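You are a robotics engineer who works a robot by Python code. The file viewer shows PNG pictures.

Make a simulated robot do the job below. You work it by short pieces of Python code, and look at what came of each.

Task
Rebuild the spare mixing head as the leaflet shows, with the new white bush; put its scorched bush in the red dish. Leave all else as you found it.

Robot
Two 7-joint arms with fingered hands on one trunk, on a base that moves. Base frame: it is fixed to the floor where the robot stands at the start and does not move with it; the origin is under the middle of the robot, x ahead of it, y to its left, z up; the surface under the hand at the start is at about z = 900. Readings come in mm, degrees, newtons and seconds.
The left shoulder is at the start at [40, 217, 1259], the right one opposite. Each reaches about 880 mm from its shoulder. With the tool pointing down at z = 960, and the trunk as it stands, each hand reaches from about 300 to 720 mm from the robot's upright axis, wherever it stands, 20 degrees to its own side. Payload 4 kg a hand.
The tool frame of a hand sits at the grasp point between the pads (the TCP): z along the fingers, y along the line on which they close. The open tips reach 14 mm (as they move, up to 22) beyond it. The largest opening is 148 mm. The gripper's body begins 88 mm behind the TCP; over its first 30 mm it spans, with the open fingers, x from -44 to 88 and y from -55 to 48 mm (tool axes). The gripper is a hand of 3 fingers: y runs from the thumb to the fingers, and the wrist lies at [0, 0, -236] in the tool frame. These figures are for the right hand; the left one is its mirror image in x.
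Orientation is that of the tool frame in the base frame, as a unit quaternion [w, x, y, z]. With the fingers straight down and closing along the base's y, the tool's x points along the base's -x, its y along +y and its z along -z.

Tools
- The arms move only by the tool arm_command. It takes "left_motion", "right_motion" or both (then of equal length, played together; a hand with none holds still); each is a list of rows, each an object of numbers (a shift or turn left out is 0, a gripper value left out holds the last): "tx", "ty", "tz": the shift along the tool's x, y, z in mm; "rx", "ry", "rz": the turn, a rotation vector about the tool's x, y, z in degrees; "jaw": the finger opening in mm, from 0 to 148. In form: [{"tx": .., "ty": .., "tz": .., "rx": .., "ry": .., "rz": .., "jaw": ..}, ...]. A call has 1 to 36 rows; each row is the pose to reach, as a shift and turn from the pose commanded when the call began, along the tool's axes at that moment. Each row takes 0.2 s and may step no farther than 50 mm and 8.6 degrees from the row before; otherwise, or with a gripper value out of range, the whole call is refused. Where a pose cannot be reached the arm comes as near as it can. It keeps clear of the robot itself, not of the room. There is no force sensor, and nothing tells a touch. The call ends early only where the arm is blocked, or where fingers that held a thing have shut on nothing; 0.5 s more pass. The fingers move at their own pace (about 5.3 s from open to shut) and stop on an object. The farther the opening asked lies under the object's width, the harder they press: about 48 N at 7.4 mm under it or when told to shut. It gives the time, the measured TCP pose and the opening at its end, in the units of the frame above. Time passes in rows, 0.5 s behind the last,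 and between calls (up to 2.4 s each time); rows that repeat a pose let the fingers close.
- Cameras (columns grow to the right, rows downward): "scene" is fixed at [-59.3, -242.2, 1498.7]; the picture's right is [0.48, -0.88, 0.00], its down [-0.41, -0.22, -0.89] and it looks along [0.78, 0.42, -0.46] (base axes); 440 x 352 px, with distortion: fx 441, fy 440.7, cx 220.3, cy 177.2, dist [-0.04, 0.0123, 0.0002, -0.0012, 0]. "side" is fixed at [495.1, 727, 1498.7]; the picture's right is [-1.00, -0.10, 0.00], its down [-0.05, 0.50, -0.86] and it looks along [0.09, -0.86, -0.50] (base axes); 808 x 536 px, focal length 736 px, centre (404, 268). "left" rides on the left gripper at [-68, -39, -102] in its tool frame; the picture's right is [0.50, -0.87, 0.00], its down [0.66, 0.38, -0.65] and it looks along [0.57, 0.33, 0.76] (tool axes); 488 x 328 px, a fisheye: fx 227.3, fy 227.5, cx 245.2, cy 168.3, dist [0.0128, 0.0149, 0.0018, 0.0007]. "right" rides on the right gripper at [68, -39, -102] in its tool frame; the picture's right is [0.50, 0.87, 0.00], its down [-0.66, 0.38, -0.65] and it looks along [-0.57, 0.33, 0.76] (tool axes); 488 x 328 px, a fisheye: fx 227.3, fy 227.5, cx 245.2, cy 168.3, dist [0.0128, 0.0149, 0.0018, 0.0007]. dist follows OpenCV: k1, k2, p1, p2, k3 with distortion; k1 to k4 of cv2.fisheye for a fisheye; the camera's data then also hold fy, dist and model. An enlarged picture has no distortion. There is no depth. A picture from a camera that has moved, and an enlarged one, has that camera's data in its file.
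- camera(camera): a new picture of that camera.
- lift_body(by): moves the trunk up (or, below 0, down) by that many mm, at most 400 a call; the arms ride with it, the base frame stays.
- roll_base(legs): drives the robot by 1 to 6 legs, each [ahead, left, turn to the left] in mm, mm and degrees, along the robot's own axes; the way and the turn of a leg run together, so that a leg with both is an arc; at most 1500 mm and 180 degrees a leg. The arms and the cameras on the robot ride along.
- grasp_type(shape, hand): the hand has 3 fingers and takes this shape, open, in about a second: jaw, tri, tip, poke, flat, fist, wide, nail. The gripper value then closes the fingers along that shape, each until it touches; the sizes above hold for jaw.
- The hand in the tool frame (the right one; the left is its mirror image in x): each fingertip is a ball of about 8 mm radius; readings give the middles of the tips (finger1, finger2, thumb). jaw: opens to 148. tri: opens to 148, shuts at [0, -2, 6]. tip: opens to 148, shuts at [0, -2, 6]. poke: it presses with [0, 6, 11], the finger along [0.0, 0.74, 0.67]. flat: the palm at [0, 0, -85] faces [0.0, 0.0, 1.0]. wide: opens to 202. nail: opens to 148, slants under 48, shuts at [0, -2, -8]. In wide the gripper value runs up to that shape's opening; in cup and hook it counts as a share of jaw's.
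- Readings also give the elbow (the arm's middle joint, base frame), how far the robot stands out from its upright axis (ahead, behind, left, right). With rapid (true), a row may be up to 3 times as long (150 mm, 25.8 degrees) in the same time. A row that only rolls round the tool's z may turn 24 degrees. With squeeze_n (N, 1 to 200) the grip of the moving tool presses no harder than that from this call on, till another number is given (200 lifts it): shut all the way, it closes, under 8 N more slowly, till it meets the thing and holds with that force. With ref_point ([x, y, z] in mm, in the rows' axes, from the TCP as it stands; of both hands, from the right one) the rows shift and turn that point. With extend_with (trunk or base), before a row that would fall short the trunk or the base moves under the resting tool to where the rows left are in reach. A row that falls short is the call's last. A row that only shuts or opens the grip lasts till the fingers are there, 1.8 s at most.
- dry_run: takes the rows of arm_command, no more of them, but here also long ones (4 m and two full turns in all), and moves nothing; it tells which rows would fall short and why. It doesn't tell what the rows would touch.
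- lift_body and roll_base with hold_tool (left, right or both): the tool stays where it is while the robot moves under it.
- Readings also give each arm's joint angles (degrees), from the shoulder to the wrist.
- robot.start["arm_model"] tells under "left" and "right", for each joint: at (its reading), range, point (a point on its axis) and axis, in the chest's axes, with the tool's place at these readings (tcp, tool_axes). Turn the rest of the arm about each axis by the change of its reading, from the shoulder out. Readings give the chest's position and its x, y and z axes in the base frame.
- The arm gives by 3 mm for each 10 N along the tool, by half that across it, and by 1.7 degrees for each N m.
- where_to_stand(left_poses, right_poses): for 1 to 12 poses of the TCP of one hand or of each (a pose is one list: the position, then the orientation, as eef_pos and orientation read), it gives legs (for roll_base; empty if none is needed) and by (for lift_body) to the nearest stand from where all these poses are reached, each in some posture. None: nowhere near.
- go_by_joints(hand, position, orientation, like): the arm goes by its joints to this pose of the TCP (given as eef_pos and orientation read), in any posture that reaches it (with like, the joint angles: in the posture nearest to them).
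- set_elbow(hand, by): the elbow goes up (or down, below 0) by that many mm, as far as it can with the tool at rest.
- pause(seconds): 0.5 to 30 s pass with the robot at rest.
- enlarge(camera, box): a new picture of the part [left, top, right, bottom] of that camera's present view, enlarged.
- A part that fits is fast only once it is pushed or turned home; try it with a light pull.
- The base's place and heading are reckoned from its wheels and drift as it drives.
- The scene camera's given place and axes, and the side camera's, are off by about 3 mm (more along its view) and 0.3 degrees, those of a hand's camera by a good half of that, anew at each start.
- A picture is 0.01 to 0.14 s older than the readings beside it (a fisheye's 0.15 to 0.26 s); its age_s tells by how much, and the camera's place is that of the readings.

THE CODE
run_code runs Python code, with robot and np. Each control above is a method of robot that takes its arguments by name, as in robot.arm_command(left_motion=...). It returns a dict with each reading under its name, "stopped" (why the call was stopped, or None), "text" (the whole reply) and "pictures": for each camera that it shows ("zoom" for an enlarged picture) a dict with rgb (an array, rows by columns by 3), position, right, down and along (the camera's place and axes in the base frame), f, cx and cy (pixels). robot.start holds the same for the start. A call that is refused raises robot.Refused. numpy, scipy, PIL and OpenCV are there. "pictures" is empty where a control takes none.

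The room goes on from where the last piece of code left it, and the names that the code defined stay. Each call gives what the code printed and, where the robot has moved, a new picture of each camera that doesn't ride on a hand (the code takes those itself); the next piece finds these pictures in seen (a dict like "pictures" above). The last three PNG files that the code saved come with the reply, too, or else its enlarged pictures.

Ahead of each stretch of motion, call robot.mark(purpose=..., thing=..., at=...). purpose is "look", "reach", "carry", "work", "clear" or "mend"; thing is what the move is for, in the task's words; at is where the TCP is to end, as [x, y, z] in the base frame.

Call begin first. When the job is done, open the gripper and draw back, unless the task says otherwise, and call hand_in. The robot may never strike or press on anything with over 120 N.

Request:
begin()

```text
The code runs in /workdir/runs/start0.
t: 0.0
left_eef_pos: [394.9, 222.4, 1228.8]
left_orientation: [-0.001, 0.0, 1.0, -0.001]
left_grip_width: 147.9
left_shape: jaw
left_fingertips: [[-71.4, 41.2, 5.9], [71.1, 40.2, 6.1], [-0.4, -82.1, 6.1]]
left_joint angles: [120.5, 47.4, -89.5, 114.2, -106.8, 127.5, -65.4]
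left_elbow: [270.0, 461.4, 1396.2]
right_eef_pos: [379.9, -44.2, 1172.0]
right_orientation: [-0.001, 0.0, 1.0, 0.0]
right_grip_width: 147.8
right_shape: jaw
right_fingertips: [[70.8, 40.8, 5.7], [-71.0, 41.5, 6.2], [-0.1, -82.2, 6.2]]
right_joint angles: [105.2, 21.1, -78.6, 114.5, -112.5, 122.8, 144.0]
right_elbow: [377.2, -322.2, 1357.0]
trunk travel left (down, up): [-429.0, 77.0]
robot x, y, heading: [-1.4, -0.9, -0.1]
stands out: [489.0, 276.0, 530.0, 382.0]
chest position: [6.4, 0.7, 1257.0]
chest axes: [[1.0, 0.0, -0.0043], [0.0, 1.0, -0.0008], [0.0043, 0.0008, 1.0]]
at 0 s; pictures: scene, side
```

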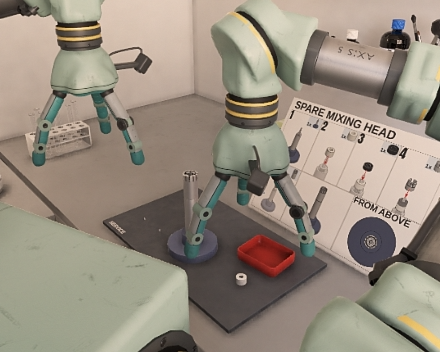

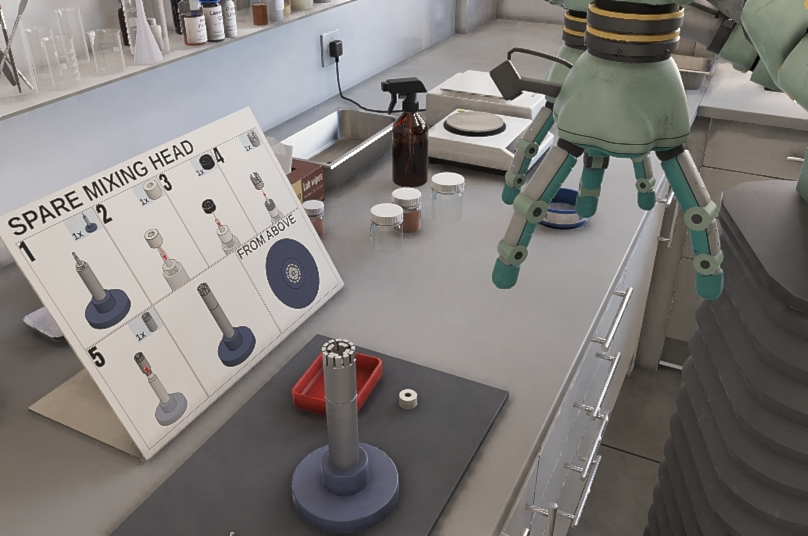

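```python
from PIL import Image
def save(p,name):
    Image.fromarray(p['rgb'] if isinstance(p,dict) else p).save(name)
def zoom(cam,box,name):
    r=robot.enlarge(camera=cam,box=box)
    p=r['pictures']['zoom']; save(p,name); return p
z1=zoom('side',[0,130,200,330],'a.png')
z2=zoom('side',[160,100,350,320],'b.png')
z3=zoom('side',[70,270,270,450],'c.png')
print(z1['rgb'].shape, {k:v for k,v in z1.items() if k!='rgb'})
print(robot.start.keys())
```

```text
(536, 808, 3) {'position': array([ 495.1,  727. , 1498.7]), 'right': array([-0.9951, -0.0994,  0.    ]), 'down': array([-0.0499,  0.4996, -0.8648]), 'along': array([ 0.0859, -0.8605, -0.5021]), 'f': 1973.3, 'cx': 1082.7, 'cy': 369.8, 'age_s': 0.048}
dict_keys(['stopped', 'text', 't', 'left_eef_pos', 'left_orientation', 'left_grip_width', 'left_shape', 'left_fingertips', 'left_joint angles', 'left_elbow', 'right_eef_pos', 'right_orientation', 'right_grip_width', 'right_shape', 'right_fingertips', 'right_joint angles', 'right_elbow', 'trunk travel left (down, up)', 'robot x, y, heading', 'stands out', 'chest position', 'chest axes', 'pictures', 'arm_model'])
at 0 s; pictures: a.png, b.png, c.png
```

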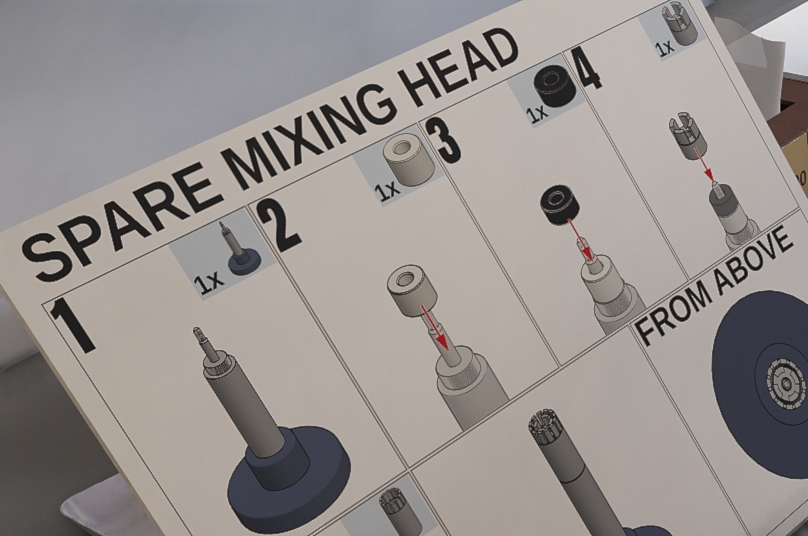

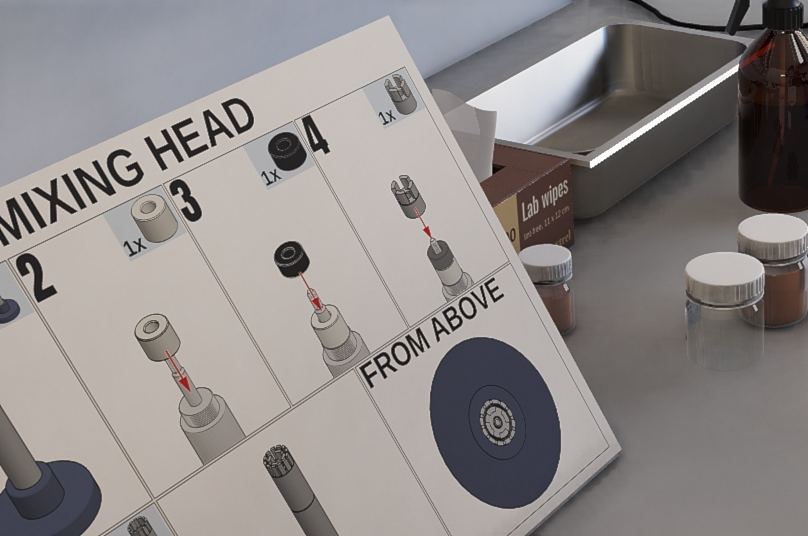

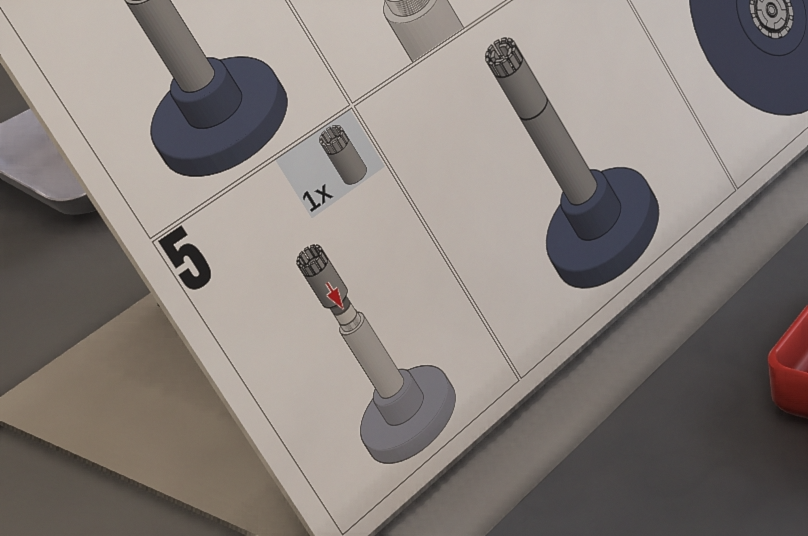

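```python
z1=zoom('side',[50,235,130,295],'a.png')
z2=zoom('side',[125,220,205,300],'b.png')
z3=zoom('side',[190,140,290,260],'c.png')
```

```text
at 0 s; pictures: a.png, b.png, c.png
```

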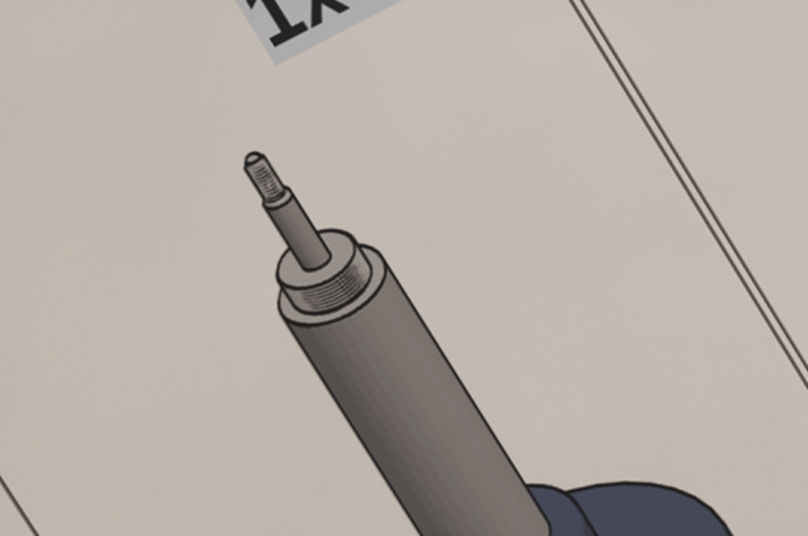

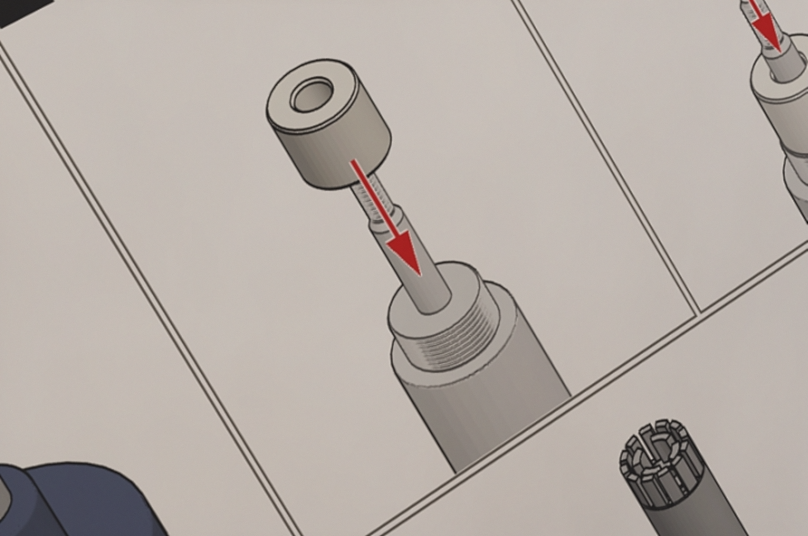

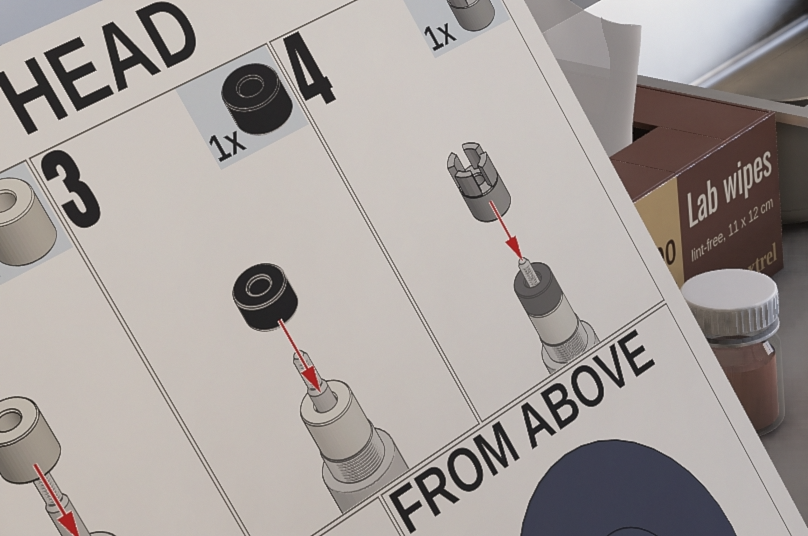

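```python
z1=zoom('side',[280,325,400,425],'a.png')
z2=zoom('side',[270,330,440,535],'b.png')
z3=zoom('scene',[150,160,300,300],'c.png')
```

```text
at 0 s; pictures: a.png, b.png, c.png
```

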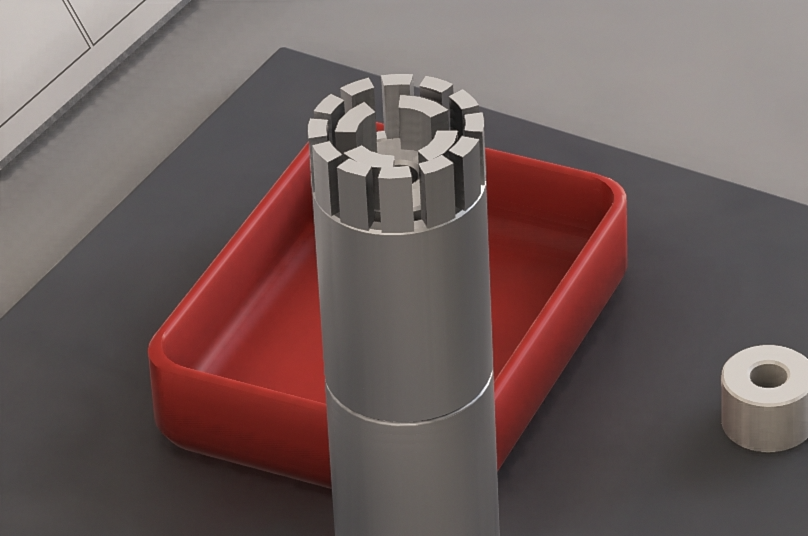

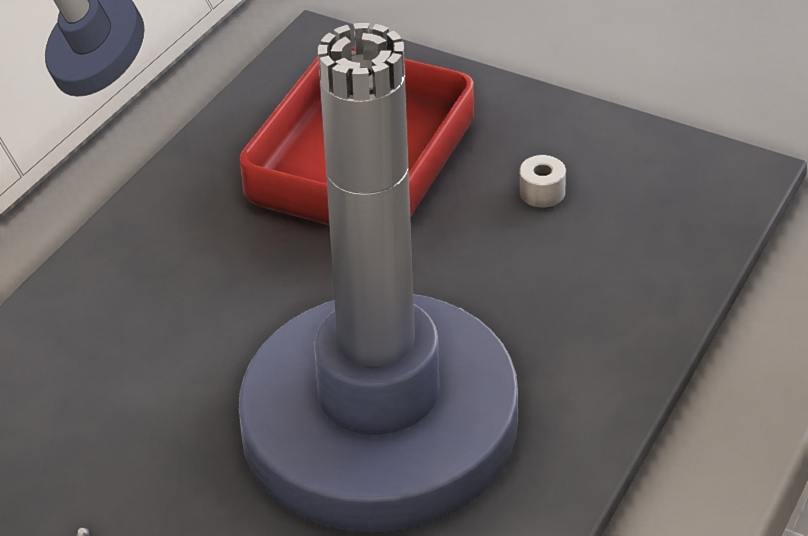

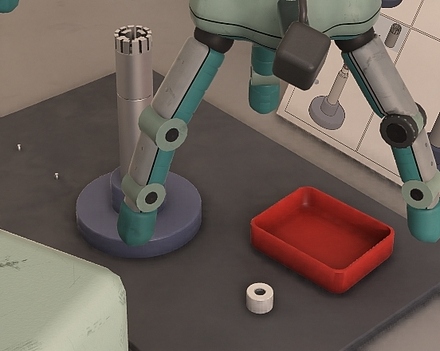

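```python
z1=zoom('scene',[100,190,175,250],'a.png')
pl=robot.camera(camera='left')['pictures']['left']; save(pl,'b.png')
pr=robot.camera(camera='right')['pictures']['right']; save(pr,'c.png')
print({k:v for k,v in pl.items() if k!='rgb'})
print({k:v for k,v in pr.items() if k!='rgb'})
print({k:v for k,v in robot.start['pictures']['scene'].items() if k!='rgb'})
print(robot.start['arm_model'])
```

```text
{'position': array([ 463.2,  183.1, 1330.3]), 'right': array([-0.4995, -0.8663,  0.0023]), 'down': array([-0.6549,  0.3794,  0.6535]), 'along': array([-0.567 ,  0.3249, -0.7569]), 'f': 227.3, 'cx': 245.2, 'cy': 168.3, 'fy': 227.5, 'dist': array([0.0128, 0.0149, 0.0018, 0.0007]), 'model': 'fisheye', 'age_s': 0.158}
{'position': array([ 313.2,  -84.4, 1275.7]), 'right': array([-4.991e-01,  8.665e-01,  5.000e-04]), 'down': array([0.6562, 0.3777, 0.6532]), 'along': array([ 0.5658,  0.3263, -0.7571]), 'f': 227.3, 'cx': 245.2, 'cy': 168.3, 'fy': 227.5, 'dist': array([0.0128, 0.0149, 0.0018, 0.0007]), 'model': 'fisheye', 'age_s': 0.233}
{'position': array([ -59.3, -242.2, 1498.7]), 'right': array([ 0.4765, -0.8792,  0.    ]), 'down': array([-0.4055, -0.2198, -0.8873]), 'along': array([ 0.7801,  0.4228, -0.4612]), 'f': 441.0, 'cx': 220.3, 'cy': 177.2, 'fy': 440.7, 'dist': array([-0.04  ,  0.0123,  0.0002, -0.0012,  0.    ]), 'model': 'radial', 'age_s': 0.056}
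{'left': {'at': [120.5, 47.38, -89.45, 114.2, -106.82, 127.47, -65.38], 'range': [[-66.0, 170.0], [-23.0, 147.0], [-147.0, 147.0], [2.0, 144.0], [-164.0, 164.0], [-164.0, 164.0], [-172.0, 172.0]], 'point': [[34.6, 145.3, 1.1], [34.6, 215.5, 1.2], [98.4, 296.1, 39.2], [266.0, 463.8, 139.3], [319.4, 393.9, 172.1], [382.5, 220.2, 211.3], [382.9, 220.2, 156.3]], 'axis': [[0.0, -1.0, -0.0008], [-0.5112, -0.0007, 0.8595], [-0.582, -0.7356, -0.3468], [0.5172, -0.0057, -0.8559], [-0.3339, 0.9194, -0.2079], [0.3566, 0.7873, 0.503], [-0.007, -0.0004, 1.0]], 'slides': [False, False, False, False, False, False, False], 'tcp': [384.1, 220.3, -24.3], 'tool_axes': [[-1.0, -0.0008, -0.007], [-0.0008, 1.0, 0.0004], [0.007, 0.0004, -1.0]]}, 'right': {'at': [105.2, 21.08, -78.56, 114.53, -112.46, 122.79, 143.99], 'range': [[-66.0, 170.0], [-23.0, 147.0], [-147.0, 147.0], [2.0, 144.0], [-164.0, 164.0], [-164.0, 164.0], [-172.0, 172.0]], 'point': [[34.6, -147.5, 0.9], [34.6, -217.6, 0.8], [133.2, -257.1, 28.0], [371.7, -321.6, 100.0], [389.9, -232.8, 124.3], [368.7, -47.5, 154.0], [369.1, -47.4, 99.0]], 'axis': [[0.0, -1.0, -0.0008], [0.2664, 0.0008, -0.9639], [0.8994, -0.3599, 0.2482], [-0.3298, -0.1858, 0.9256], [-0.1122, 0.9812, 0.157], [-0.6971, 0.5106, -0.5034], [0.0059, 0.0018, -1.0]], 'slides': [False, False, False, False, False, False, False], 'tcp': [370.1, -47.1, -81.7], 'tool_axes': [[-1.0, 0.0008, -0.0059], [0.0007, 1.0, 0.0018], [0.0059, 0.0018, -1.0]]}}
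at 0 s; pictures: a.png, b.png, c.png
```

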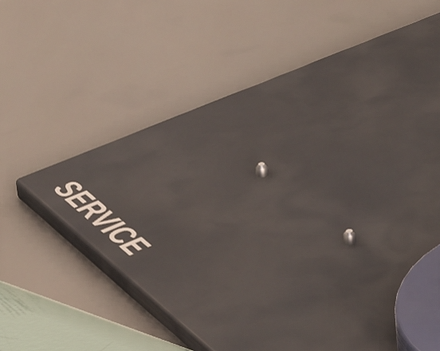

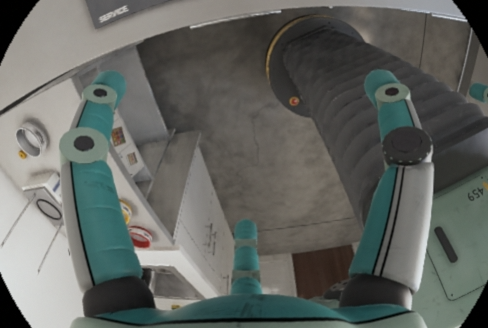

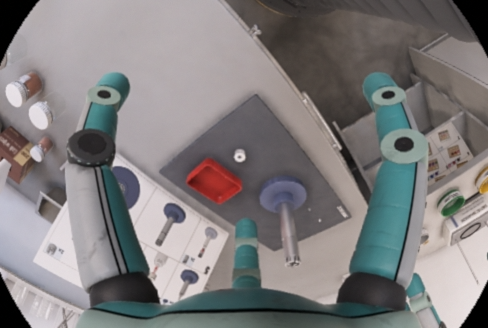

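```python
z1=zoom('right',[295,195,355,235],'a.png')
z2=zoom('right',[240,170,340,275],'b.png')
z3=zoom('right',[180,135,260,210],'c.png')
print({k:v for k,v in z1.items() if k!='rgb'})
```

```text
{'position': array([ 313.2,  -84.4, 1275.7]), 'right': array([-4.991e-01,  8.665e-01,  5.000e-04]), 'down': array([0.6562, 0.3777, 0.6532]), 'along': array([ 0.5658,  0.3263, -0.7571]), 'f': 1549.0, 'cx': -346.1, 'cy': -102.1, 'age_s': 0.233}
at 0 s; pictures: a.png, b.png, c.png
```

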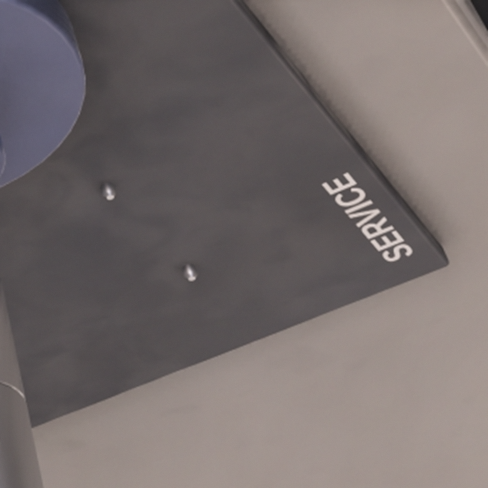

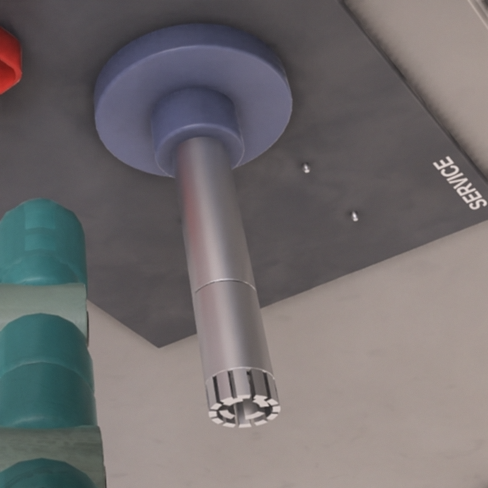

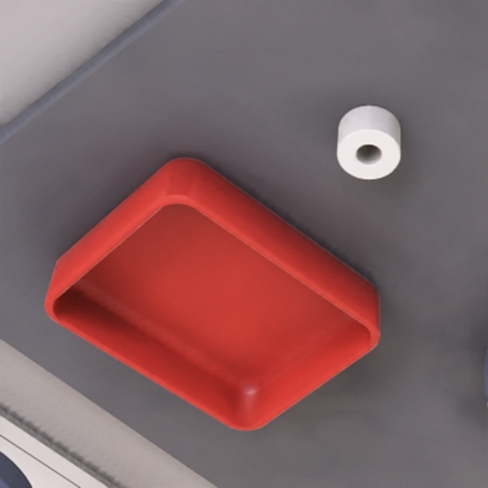

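```python
import cv2
def ray(p,u,v):
    if 'dist' in p and p.get('dist') is not None:
        K=np.array([[p['f'],0,p['cx']],[0,p['fy'],p['cy']],[0,0,1.]])
        pt=np.array([[[u,v]]],float)
        if p['model']=='fisheye': x,y=cv2.fisheye.undistortPoints(pt,K,np.array(p['dist']))[0,0]
        else: x,y=cv2.undistortPoints(pt,K,np.array(p['dist']))[0,0]
    else:
        x=(u-p['cx'])/p['f']; y=(v-p['cy'])/p['f']
    d=x*np.array(p['right'])+y*np.array(p['down'])+np.array(p['along'])
    return np.array(p['position'],float), d/np.linalg.norm(d)
def onz(p,u,v,z):
    o,d=ray(p,u,v); return o+d*(z-o[2])/d[2]
def tri(*obs):
    A=np.zeros((3,3)); b=np.zeros(3); rs=[ray(*o) for o in obs]
    for o,d in rs:
        M=np.eye(3)-np.outer(d,d); A+=M; b+=M@o
    X=np.linalg.solve(A,b)
    return X,[np.linalg.norm(np.cross(X-o,d)).round(2) for o,d in rs]
def proj(p,X):
    X=np.atleast_2d(np.array(X,float))-np.array(p['position'])
    c=np.stack([X@np.array(p['right']),X@np.array(p['down']),X@np.array(p['along'])],1)
    if p.get('dist') is not None:
        K=np.array([[p['f'],0,p['cx']],[0,p['fy'],p['cy']],[0,0,1.]])
        if p['model']=='fisheye': return cv2.fisheye.projectPoints(c[None],np.zeros(3),np.zeros(3),K,np.array(p['dist']))[0][0]
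        return cv2.projectPoints(c,np.zeros(3),np.zeros(3),K,np.array(p['dist']))[0][:,0]
    return np.stack([p['cx']+p['f']*c[:,0]/c[:,2],p['cy']+p['f']*c[:,1]/c[:,2]],1)
s_top=zoom('side',[300,330,380,410],'a.png')
c_top=zoom('scene',[165,163,215,208],'b.png')
r_top=zoom('right',[275,235,310,272],'c.png')
for p in (s_top,c_top,r_top): print(p['rgb'].shape,p['f'],p['cx'],p['cy'])
```

```text
(536, 808, 3) 4933.4 832.8 -415.4
(351, 440, 3) 3431.4 455.4 110.6
(488, 488, 3) 1820.4 -165.2 -489.7
at 0 s; pictures: a.png, b.png, c.png
```

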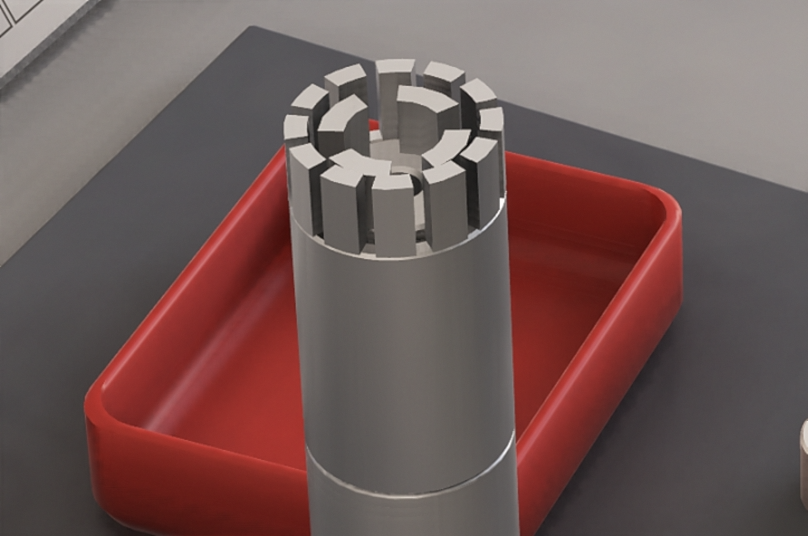

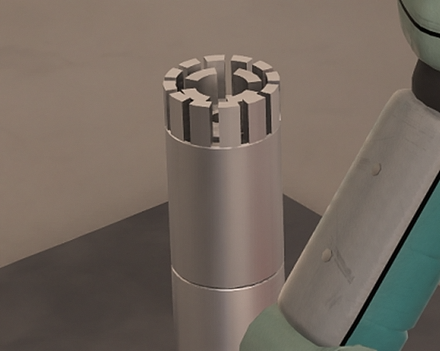

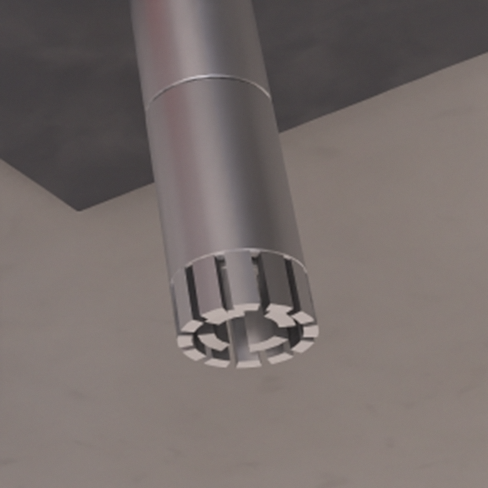

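```python
T,e=tri((s_top,394,124),(c_top,221.5,79),(r_top,248,335.5)); print('top',T,e)
print(tri((s_top,394,124),(c_top,221.5,79)),tri((s_top,394,124),(r_top,248,335.5)),tri((c_top,221.5,79),(r_top,248,335.5)))
for p,w in ((s_top,221),(c_top,117),(r_top,143)):
    print('dia',w/p['f']*((T-p['position'])@p['along']))
s_b=zoom('side',[380,375,440,420],'a.png')
c_b=zoom('scene',[220,260,265,298],'b.png')
r_b=zoom('right',[225,140,255,170],'c.png')
```

```text
top [ 608.85669181  188.767751   1095.23462501] [np.float64(0.59), np.float64(0.57), np.float64(1.05)]
(array([ 609.09303427,  188.94359009, 1095.80992411]), [np.float64(0.11), np.float64(0.11)]) (array([ 608.78029789,  188.45150242, 1094.87013834]), [np.float64(0.77), np.float64(0.77)]) (array([ 609.4573393 ,  189.48965004, 1094.55802862]), [np.float64(0.78), np.float64(0.78)])
dia 30.260188467910645
dia 30.329862583030998
dia 30.87552000406549
at 0 s; pictures: a.png, b.png, c.png
```

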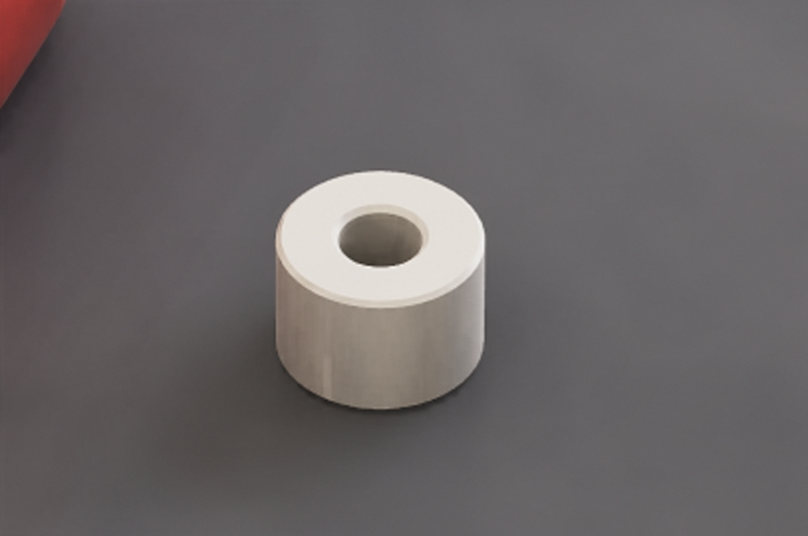

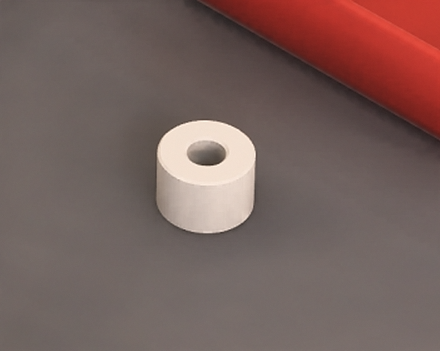

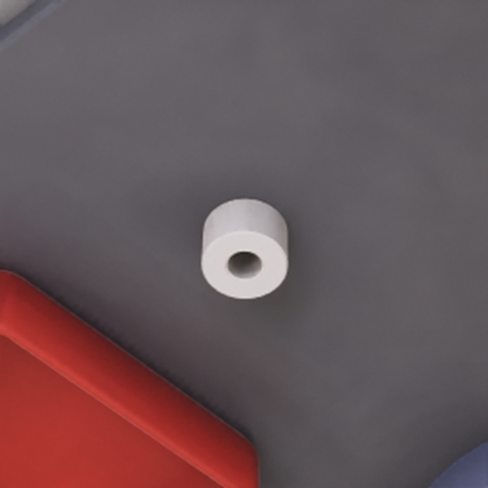

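```python
B,e=tri((s_b,381,236),(c_b,206.5,151.5),(r_b,244,265)); print('bush top',B,e)
for p,w in ((s_b,209),(c_b,99),(r_b,87),(s_b,84),(s_b,95)):
    print('dia',w/p['f']*((B-p['position'])@p['along']))
for h in (14,15,16,17):
    print(h,proj(s_b,B-[0,0,h]+np.array([0,11,0])), proj(c_b,B-[0,0,h]-11*np.array([.9,.42,0])))
s_f=zoom('side',[215,430,415,536],'a.png')
c_f=zoom('scene',[120,200,230,270],'b.png')
r_f=zoom('right',[255,170,335,230],'c.png')
```

```text
bush top [557.5397661   44.65097282 924.83754188] [np.float64(0.95), np.float64(0.73), np.float64(0.97)]
dia 20.98629504809218
dia 21.274564629786337
dia 21.31484415750766
dia 8.434683177223652
dia 9.539225021860084
14 [[378.42076729 421.82509152]] [[207.32603528 237.53491137]]
15 [[378.39452841 429.48721541]] [[207.22368479 241.14511154]]
16 [[378.3683195  437.14058812]] [[207.12144345 244.75146125]]
17 [[378.34214051 444.78522462]] [[207.0193111  248.35396666]]
at 0 s; pictures: a.png, b.png, c.png
```

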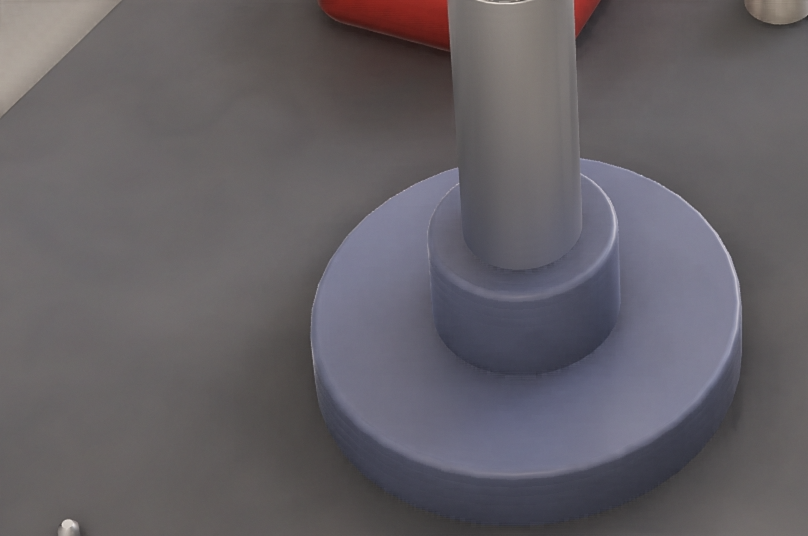

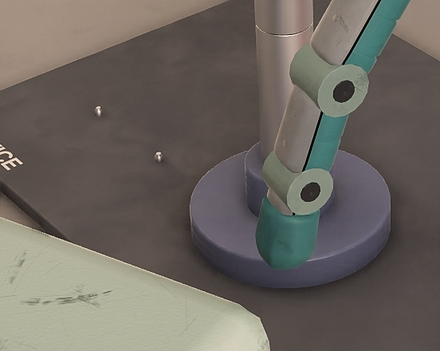

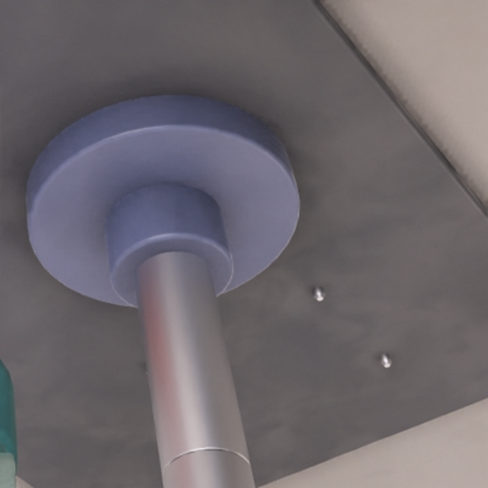

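```python
P1,e=tri((s_f,68.5,523),(c_f,158.5,153),(r_f,320,298)); print('pin1 top',P1,e)
P2,e=tri((c_f,98.5,107),(r_f,387,364)); print('pin2 top',P2,e)
S=robot.start['pictures']['side']; C=robot.start['pictures']['scene']
print('mat corners',tri((S,509,392),(C,228,330),(pr,256,95)), tri((S,318,335),(C,327,264),(pr,159,171)), tri((C,103,220),(pr,351,216)))
print('mat4',onz(pr,272,250,910))
print('bench edge',onz(S,497,535,903),onz(S,640,210,903),onz(S,610,280,903))
print('leaflet',tri((S,248,107),(C,440,140)),onz(S,145,460,903),onz(S,344,286,903))
def circle(c,r,n=90):
    a=np.linspace(0,2*np.pi,n); return np.array(c)+np.stack([r*np.cos(a),r*np.sin(a),0*a],1)
def overlay(p,curves,name,col=(0,255,0)):
    im=np.ascontiguousarray(p['rgb'].copy())
    for cu in curves:
        uv=proj(p,cu)
        for u,v in uv:
            if 0<=u<im.shape[1] and 0<=v<im.shape[0]: im[int(round(v)) if v<im.shape[0]-1 else -1,int(round(u)) if u<im.shape[1]-1 else -1]=col
    save(im,name)
ax=T[:2]
def zfront(p,u,v,r,ax):
    o,d=ray(p,u,v); a=d[0]**2+d[1]**2; w=o[:2]-ax; b=2*w@d[:2]; c=w@w-r*r
    t=(-b-np.sqrt(b*b-4*a*c))/(2*a); return o+t*d
print('seam',zfront(s_top,412,495,15.1,ax),zfront(c_top,229,289,15.1,ax),'teeth base',zfront(s_top,400,259,15.1,ax),zfront(c_top,224,149,15.1,ax),'top',zfront(s_top,394,189,15.1,ax))
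print('collar top',zfront(s_f,522,269,15.1,ax),zfront(s_f,522,301,24,ax),'collar base',zfront(s_f,525,375,24,ax),'foot top',zfront(s_f,525,477,55,ax),'foot base',zfront(s_f,527,524,55,ax))
print('bush',zfront(s_b,380,408,10.5,B[:2]),zfront(s_b,380,304,10.5,B[:2]))
overlay(s_f,[circle([*ax,z],r) for z,r in ((910,55),(928,55),(928,24),(956,24))],'a.png')
```

```text
pin1 top [658.02364662 293.8699101  917.72030745] [np.float64(51.95), np.float64(23.86), np.float64(28.27)]
pin2 top [645.64736104 348.37492612 917.839089  ] [np.float64(0.91), np.float64(0.91)]
mat corners (array([435.37668757,   8.58332568, 909.75867679]), [np.float64(1.2), np.float64(1.93), np.float64(2.0)]) (array([695.32570797, -89.96859414, 907.90085997]), [np.float64(0.72), np.float64(1.8), np.float64(2.31)]) (array([595.32246649, 435.50765586, 910.08920108]), [np.float64(4.0), np.float64(4.0)])
mat4 [850.53460561 327.33190057 910.        ]
bench edge [452.82812824 221.71727153 903.        ] [ 180.59788702 -551.91873771  903.        ] [ 272.00473793 -288.73349682  903.        ]
leaflet (array([ 810.05750208, -243.21880316, 1179.78557444]), [np.float64(1.21), np.float64(1.21)]) [841.35135477 157.78546256 903.        ] [ 683.82513363 -229.53581505  903.        ]
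seam [ 606.38242524  203.66365664 1042.95686971] [ 596.13238654  180.63743394 1041.67570737] teeth base [ 606.23867813  203.63906581 1084.33204326] [ 596.12296389  180.65219967 1083.34198999] top [ 606.51913734  203.68572134 1096.14507368]
collar top [607.02659053 203.75643771 958.04351714] [605.59076213 212.54449811 956.36027526] collar base [605.87961388 212.5823895  930.95729568] foot top [600.70104025 243.15971132 930.18275165] foot base [600.8757378  243.18561914 913.77346235]
bush [557.38419853  55.14982031 912.18715681] [557.42118541  55.15030321 925.62827626]
at 0 s; pictures: a.png
```

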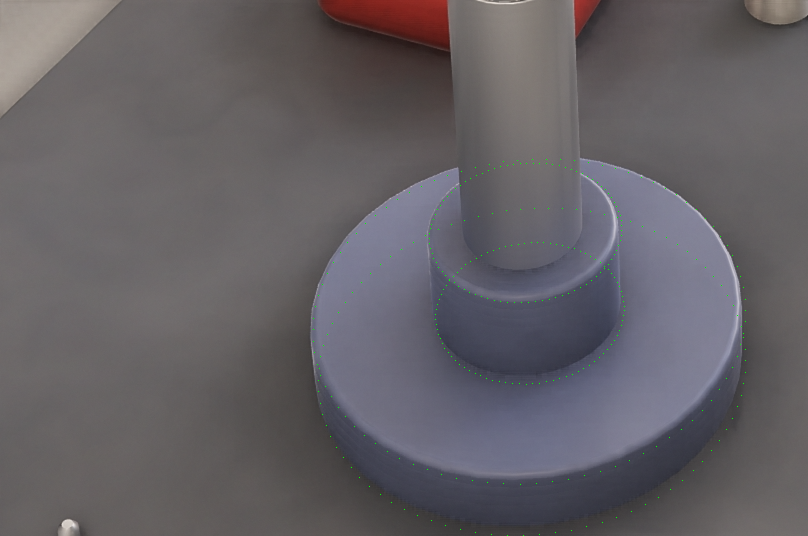

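```python
P1,e=tri((c_f,158.5,153),(r_f,320,298)); print('pin1 top',P1,e)
P3=onz(s_f,68.5,523,918); print(P3, proj(c_f,P3),proj(r_f,P3))
print(proj(S,[P1,P2]))
z1=zoom('side',[235,160,295,230],'a.png')
z2=zoom('side',[120,340,190,400],'b.png')
z3=zoom('scene',[345,215,400,270],'c.png')
```

```text
pin1 top [623.45780579 288.26165211 917.4006799 ] [np.float64(0.68), np.float64(0.68)]
[709.70295353 257.33194804 918.        ] [[282.47807022  96.67390461]] [[150.58854685 378.91646962]]
[[312.97489207 567.86199217]
 [272.97939091 625.0078242 ]]
at 0 s; pictures: a.png, b.png, c.png
```

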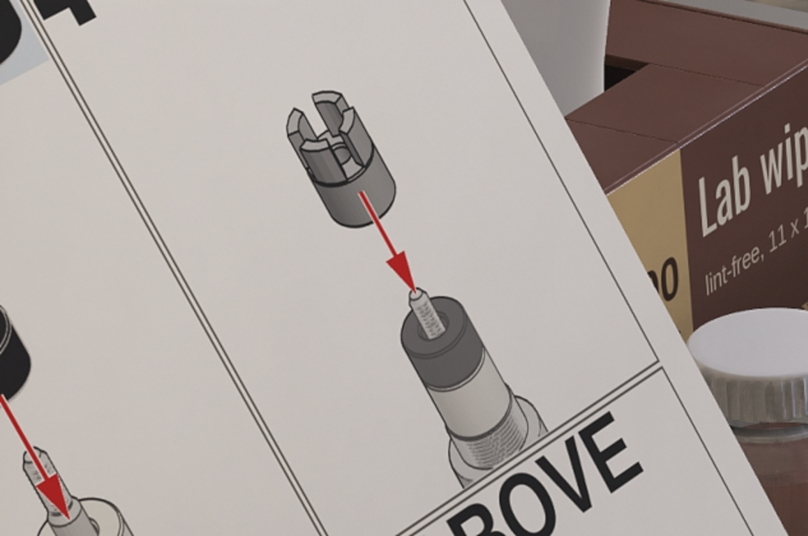

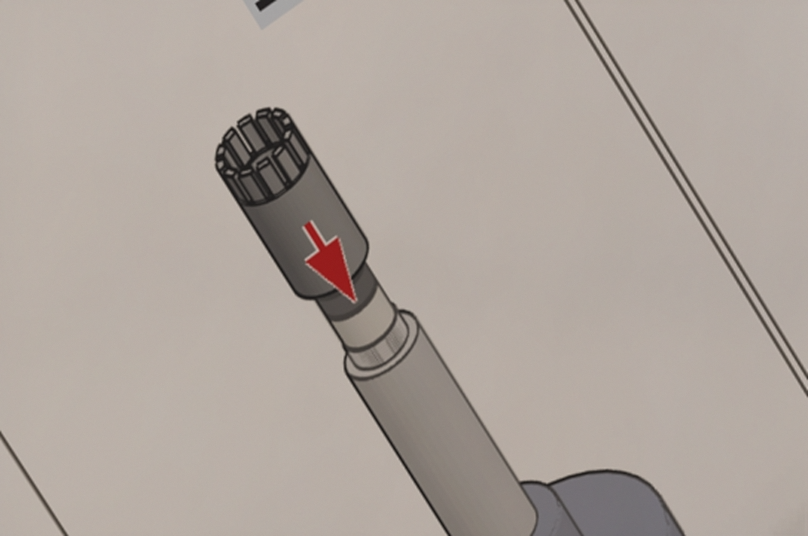

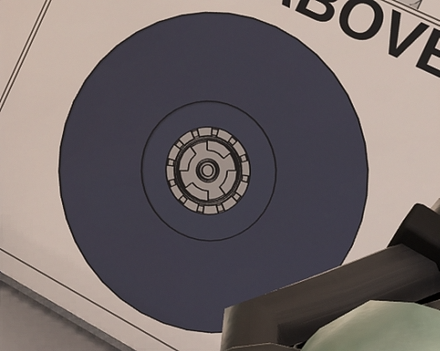

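```python
from scipy.spatial.transform import Rotation as Rot
R0=np.diag([-1.,1,-1])
def q2R(q): return Rot.from_quat([q[1],q[2],q[3],q[0]]).as_matrix()
def Rz(a): return Rot.from_euler('z',a,degrees=True).as_matrix()
cmd={'left':[np.array(robot.start['left_eef_pos'],float),R0.copy()],'right':[np.array(robot.start['right_eef_pos'],float),R0.copy()]}
def mkrows(hand,poses,jaws=None):
    p0,Rc=cmd[hand]; rows=[]
    for i,(p,R) in enumerate(poses):
        t=Rc.T@(np.array(p)-p0); r=Rot.from_matrix(Rc.T@R).as_rotvec(degrees=True)
        row=dict(tx=t[0],ty=t[1],tz=t[2],rx=r[0],ry=r[1],rz=r[2])
        if jaws is not None and jaws[i] is not None: row['jaw']=jaws[i]
        rows.append({k:round(float(v),3) for k,v in row.items()})
    return rows
def curve(pts,rad=30):
    pts=[np.array(p,float) for p in pts]; out=[pts[0]]
    for i in range(1,len(pts)-1):
        a,b,c=pts[i-1:i+2]; la=np.linalg.norm(b-a); lc=np.linalg.norm(c-b)
        r=rad[i-1] if hasattr(rad,'__len__') else rad
        ra=min(r,la*(1 if i==1 else .5)); rc=min(r,lc*(1 if i==len(pts)-2 else .5))
        s=b+(a-b)/la*ra; e=b+(c-b)/lc*rc
        for t in np.linspace(0,1,20): out.append((1-t)**2*s+2*t*(1-t)*b+t*t*e)
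    out.append(pts[-1]); return np.array(out)
def plan(hand,wps,n=None,R=None,rad=30,v=110):
    p0,Rc=cmd[hand]; cu=curve([p0]+list(wps),rad)
    s=np.r_[0,np.cumsum(np.linalg.norm(np.diff(cu,axis=0),axis=1))]; L=s[-1]
    if n is None: n=int(min(36,max(3,np.ceil(L/(v*0.2))+1)))
    t=np.arange(1,n+1)/n; f=(1-np.cos(np.pi*t))/2
    R=Rc if R is None else R; rv=Rot.from_matrix(Rc.T@R).as_rotvec()
    return [(np.array([np.interp(k*L,s,cu[:,j]) for j in range(3)]),Rc@Rot.from_rotvec(rv*k).as_matrix()) for k in f]
last=None; LOG=[]
def show(r,hand='left'):
    p=np.array(r[hand+'_eef_pos']); R=q2R(r[hand+'_orientation'])
    print('t',r['t'],'stopped',r['stopped'],'| cmd',cmd[hand][0].round(2),'meas',p,'d',(p-cmd[hand][0]).round(2),'rot err',Rot.from_matrix(R@cmd[hand][1].T).as_rotvec(degrees=True).round(2),'w',r[hand+'_grip_width'])
    print('   tips',r[hand+'_fingertips'],'q',r[hand+'_joint angles'],'elbow',r[hand+'_elbow'],'chest',r['chest position'])
def play(hand,poses,jaws=None,**kw):
    global last
    r=robot.arm_command(**{hand+'_motion':mkrows(hand,poses,jaws)},**kw)
    cmd[hand]=[np.array(poses[-1][0],float),poses[-1][1]]; last=r; LOG.append((hand,cmd[hand][0].copy(),r)); show(r,hand)
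    if r['stopped'] or 'short' in r['text']: print(r['text'])
    return r
def go(wps,jaw=None,hand='left',n=None,R=None,rad=30,v=110,**kw):
    ps=plan(hand,wps,n,R,rad,v); return play(hand,ps,[jaw]*len(ps),**kw)
def grip(jaw,hand='left',n=1,**kw):
    return play(hand,[tuple(cmd[hand])]*n,[jaw]*n,**kw)
tg=[[609,189,1135],[609,189,1060],[609,189,1150],[646,348,1100],[646,348,945],[580,300,925],[520,120,1100],[520,120,925],[557,45,925],[640,35,930]]
print(robot.dry_run(left_motion=mkrows('left',[(p,R0) for p in tg]))['text'])
```

```text
every row is in reach
left fingertips at the last pose, as now bent (base frame): [[709.0, 75.0, 926.0], [567.0, 75.0, 926.0], [638.0, -48.0, 926.0]]
at 0 s; pictures: scene, side
```

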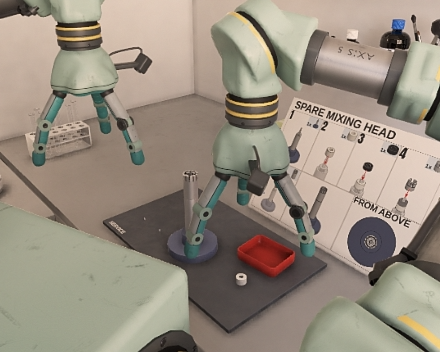

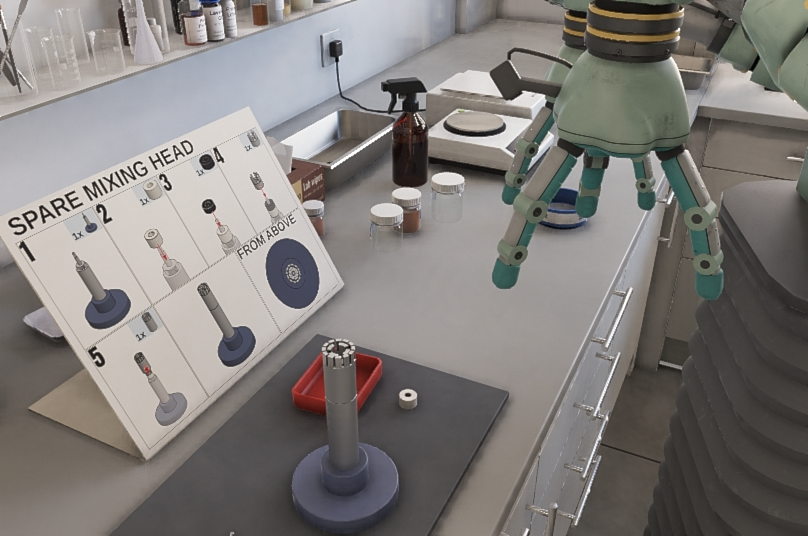

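```python
robot.mark(purpose='reach',thing='slotted outer sleeve of the mixing head',at=[609,189,1075])
r=go([[609,189,1190],[609,189,1122]],jaw=56,rad=90,n=16)
def look(X,half=45,cams=('side','scene','left'),names='abc'):
    out={}
    for cam,nm in zip(cams,names):
        p=robot.camera(camera=cam)['pictures'][cam]
        u,v=proj(p,X)[0]; h=half*p['f']/np.linalg.norm(np.array(X)-p['position'])
        H,W=p['rgb'].shape[:2]
        box=[int(max(0,u-h)),int(max(0,v-h)),int(min(W,u+h+1)),int(min(H,v+h+1))]
        out[cam]=zoom(cam,box,nm+'.png'); out[cam+'_full']=p
    return out
L1=look([609,189,1100],55)
```

```text
t 4.4 stopped None | cmd [ 609.  189. 1122.] meas [ 607.   187.1 1122.7] d [-2.  -1.9  0.7] rot err [-0.11  0.11  0.11] w 55.5
   tips [[-30.7, 17.6, 6.0], [31.3, 17.6, 6.3], [-0.4, -35.4, 5.9]] q [105.3, 25.4, -100.0, 67.0, -113.0, 112.7, -86.2] elbow [373.9, 343.7, 1343.3] chest [5.4, -0.8, 1256.8]
at 4 s; pictures: scene, side, a.png, b.png, c.png
```

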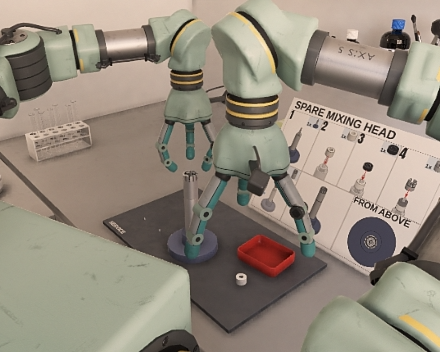

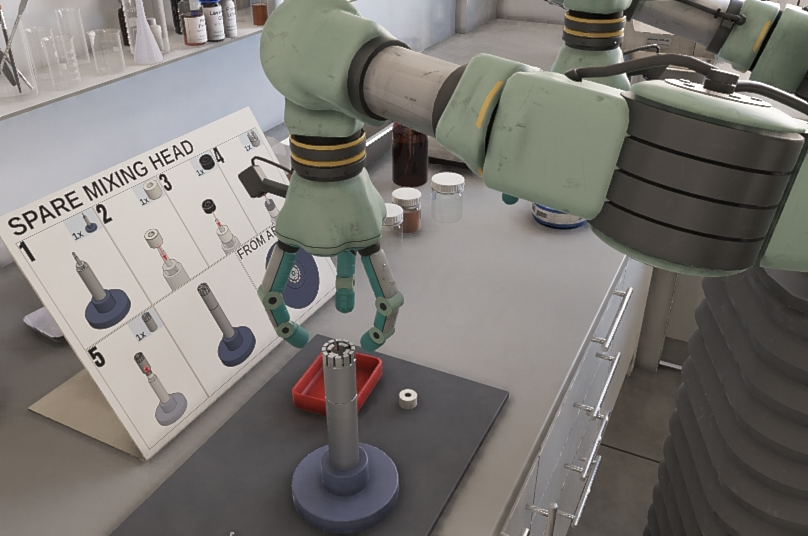

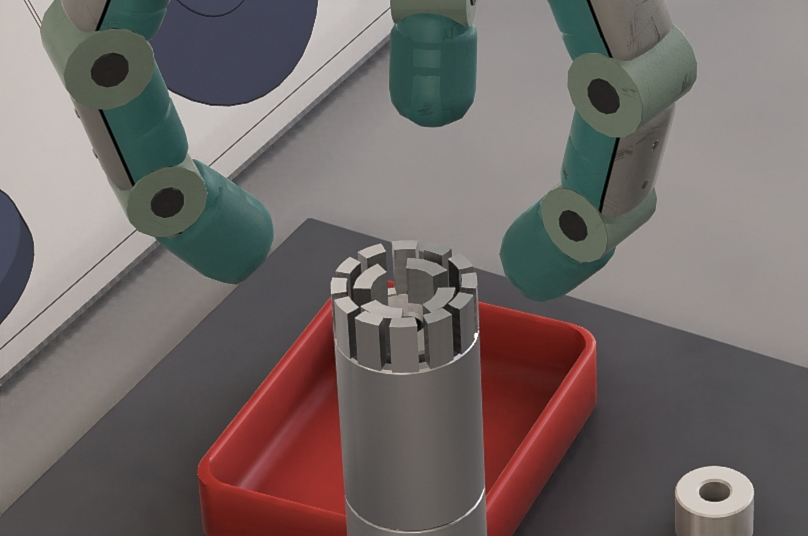

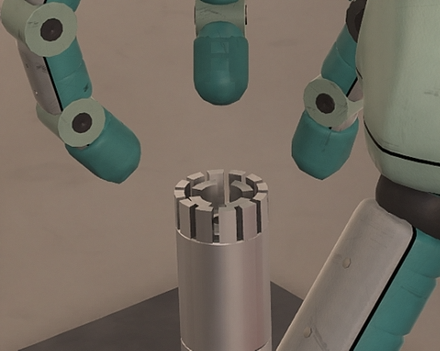

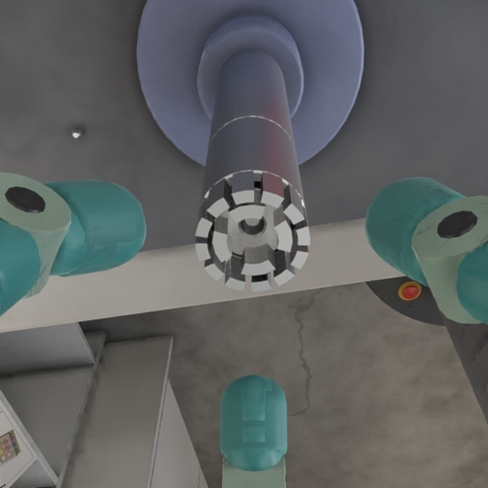

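```python
def tipsW(r,hand='left'):
    return np.array(r[hand+'_eef_pos'])+np.array(r[hand+'_fingertips'])@q2R(r[hand+'_orientation']).T
def sph(p,c,r=8):
    d=np.array(c)-p['position']; d/=np.linalg.norm(d); a=np.cross(d,[0,0,1]); a/=np.linalg.norm(a); b=np.cross(d,a)
    t=np.linspace(0,2*np.pi,120); return np.vstack([c+r*(np.outer(np.cos(t),a)+np.outer(np.sin(t),b)),c])
tw=tipsW(last); print(tw, tw.mean(0))
for cam,nm in zip(('side','scene','left'),'abc'):
    p=L1[cam]; overlay(p,[sph(p,c) for c in tw]+[circle(T,15.1,200),circle([*ax,1042.3],15.1,200)],nm+'.png',(255,255,0)); print(cam,proj(p,tw).round(1).tolist())
print(tri((L1['side'],404,284),(L1['scene'],222,190),(L1['left'],253,242.5)))
print(tri((L1['side'],404,284),(L1['scene'],222,190)))
print(L1['left']['position'],last['robot x, y, heading'],last['right_eef_pos'])
```

```text
[[ 637.65265414  204.74925605 1116.60339809]
 [ 575.65230274  204.62477983 1116.42752292]
 [ 607.45908082  151.68912903 1116.86995179]] [ 606.9213459   187.02105497 1116.63362427]
side [[243.9, 238.2], [553.4, 256.8], [438.6, 99.7]]
scene [[224.8, 87.2], [120.0, 161.3], [318.2, 156.1]]
left [[116.7, 236.8], [257.6, 406.2], [397.6, 236.0]]
(array([ 609.59511485,  187.50945339, 1094.66867053]), [np.float64(0.13), np.float64(1.56), np.float64(1.57)])
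(array([ 609.11421948,  188.71334907, 1095.48274563]), [np.float64(0.19), np.float64(0.19)])
[ 676.3  148.9 1225. ] [-1.4, -0.9, -0.1] [379.5, -44.7, 1171.8]
at 4 s; pictures: a.png, b.png, c.png
```

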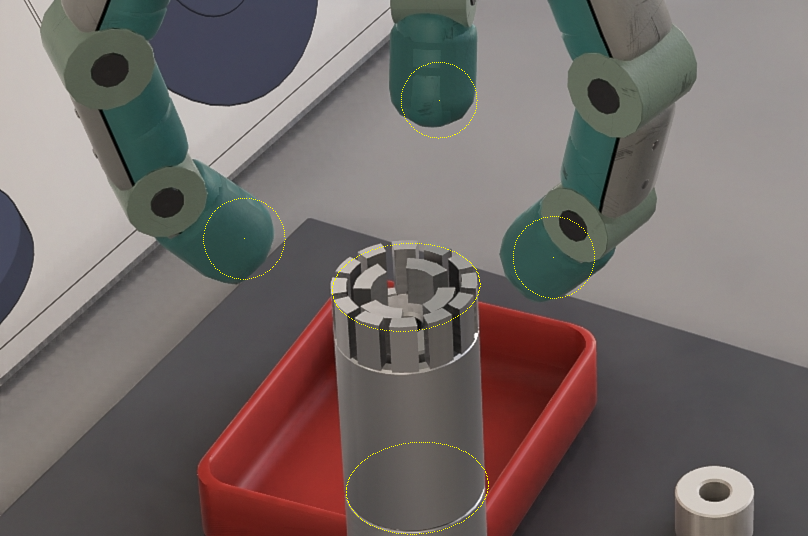

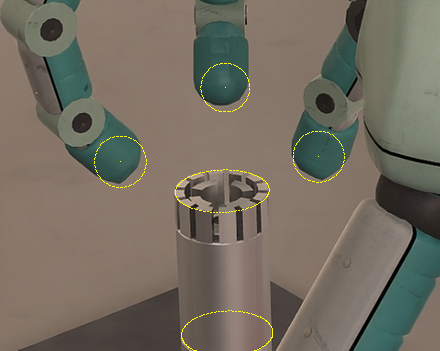

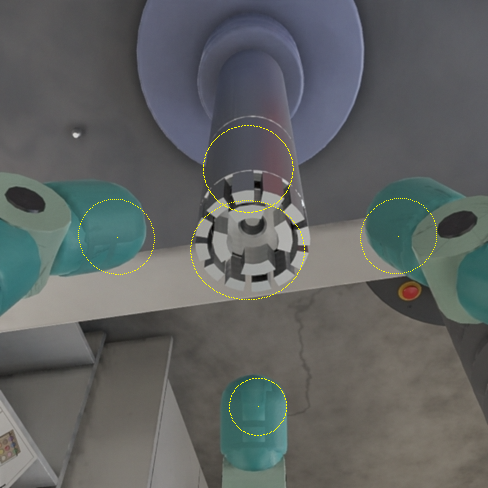

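```python
from scipy.optimize import least_squares
from scipy import ndimage as ndi
def dot(p,u,v,rad=28):
    im=p['rgb'].astype(float).mean(2); u,v=int(u),int(v)
    y0,x0=max(0,v-rad),max(0,u-rad); sub=im[y0:v+rad,x0:u+rad]
    dark=np.median(im[v-2:v+3,u-2:u+3]); lab,_=ndi.label(sub<dark+22); m=lab==lab[v-y0,u-x0]
    cy,cx=ndi.center_of_mass(m); return cx+x0,cy+y0,m.sum()
obs=[('side',30,1,0,167,202),('side',150,-1,0,573,226),('side',30,1,1,108,70),('side',150,-1,1,603,96),('scene',150,1,0,81,123),('scene',270,-1,0,325,103),('scene',150,1,1,51,29)]
ob=[(c,a,s,k,*dot(L1[c],u,v)) for c,a,s,k,u,v in obs]; print(np.round([o[4:] for o in ob],1))
def dotpos(c,g,a,s,k):
    r,w,z=g[3*k:3*k+3]; a=np.radians(a); return np.array([c[0]+r*np.cos(a)-s*w*np.sin(a),c[1]+r*np.sin(a)+s*w*np.cos(a),c[2]+z])
def res(x): return np.concatenate([proj(L1[c],dotpos([x[0],x[1],1122],x[2:],a,s,k))[0]-[u,v] for c,a,s,k,u,v,_ in ob])
f=least_squares(res,[609,189,48,10,10,60,10,40]); print(f.x.round(2),f.fun.round(1)); G56=f.x[2:]
```

```text
[[ 167.   202.3  769. ]
 [ 572.6  225.5  637. ]
 [ 109.4   69.6 1001. ]
 [ 603.    96.1  825. ]
 [  81.6  122.4  306. ]
 [ 324.5  103.   284. ]
 [  51.1   29.3  382. ]]
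[597.09 180.28  76.28  62.78  51.22  83.51  61.89  79.34] [ 1.8 -0.8 -4.2 -0.7  2.5  1.  -0.   1.4 -2.8 -7.1  6.9  9.4 -3.9 -3.8]
at 4 s; pictures: none, as the robot has not moved
```

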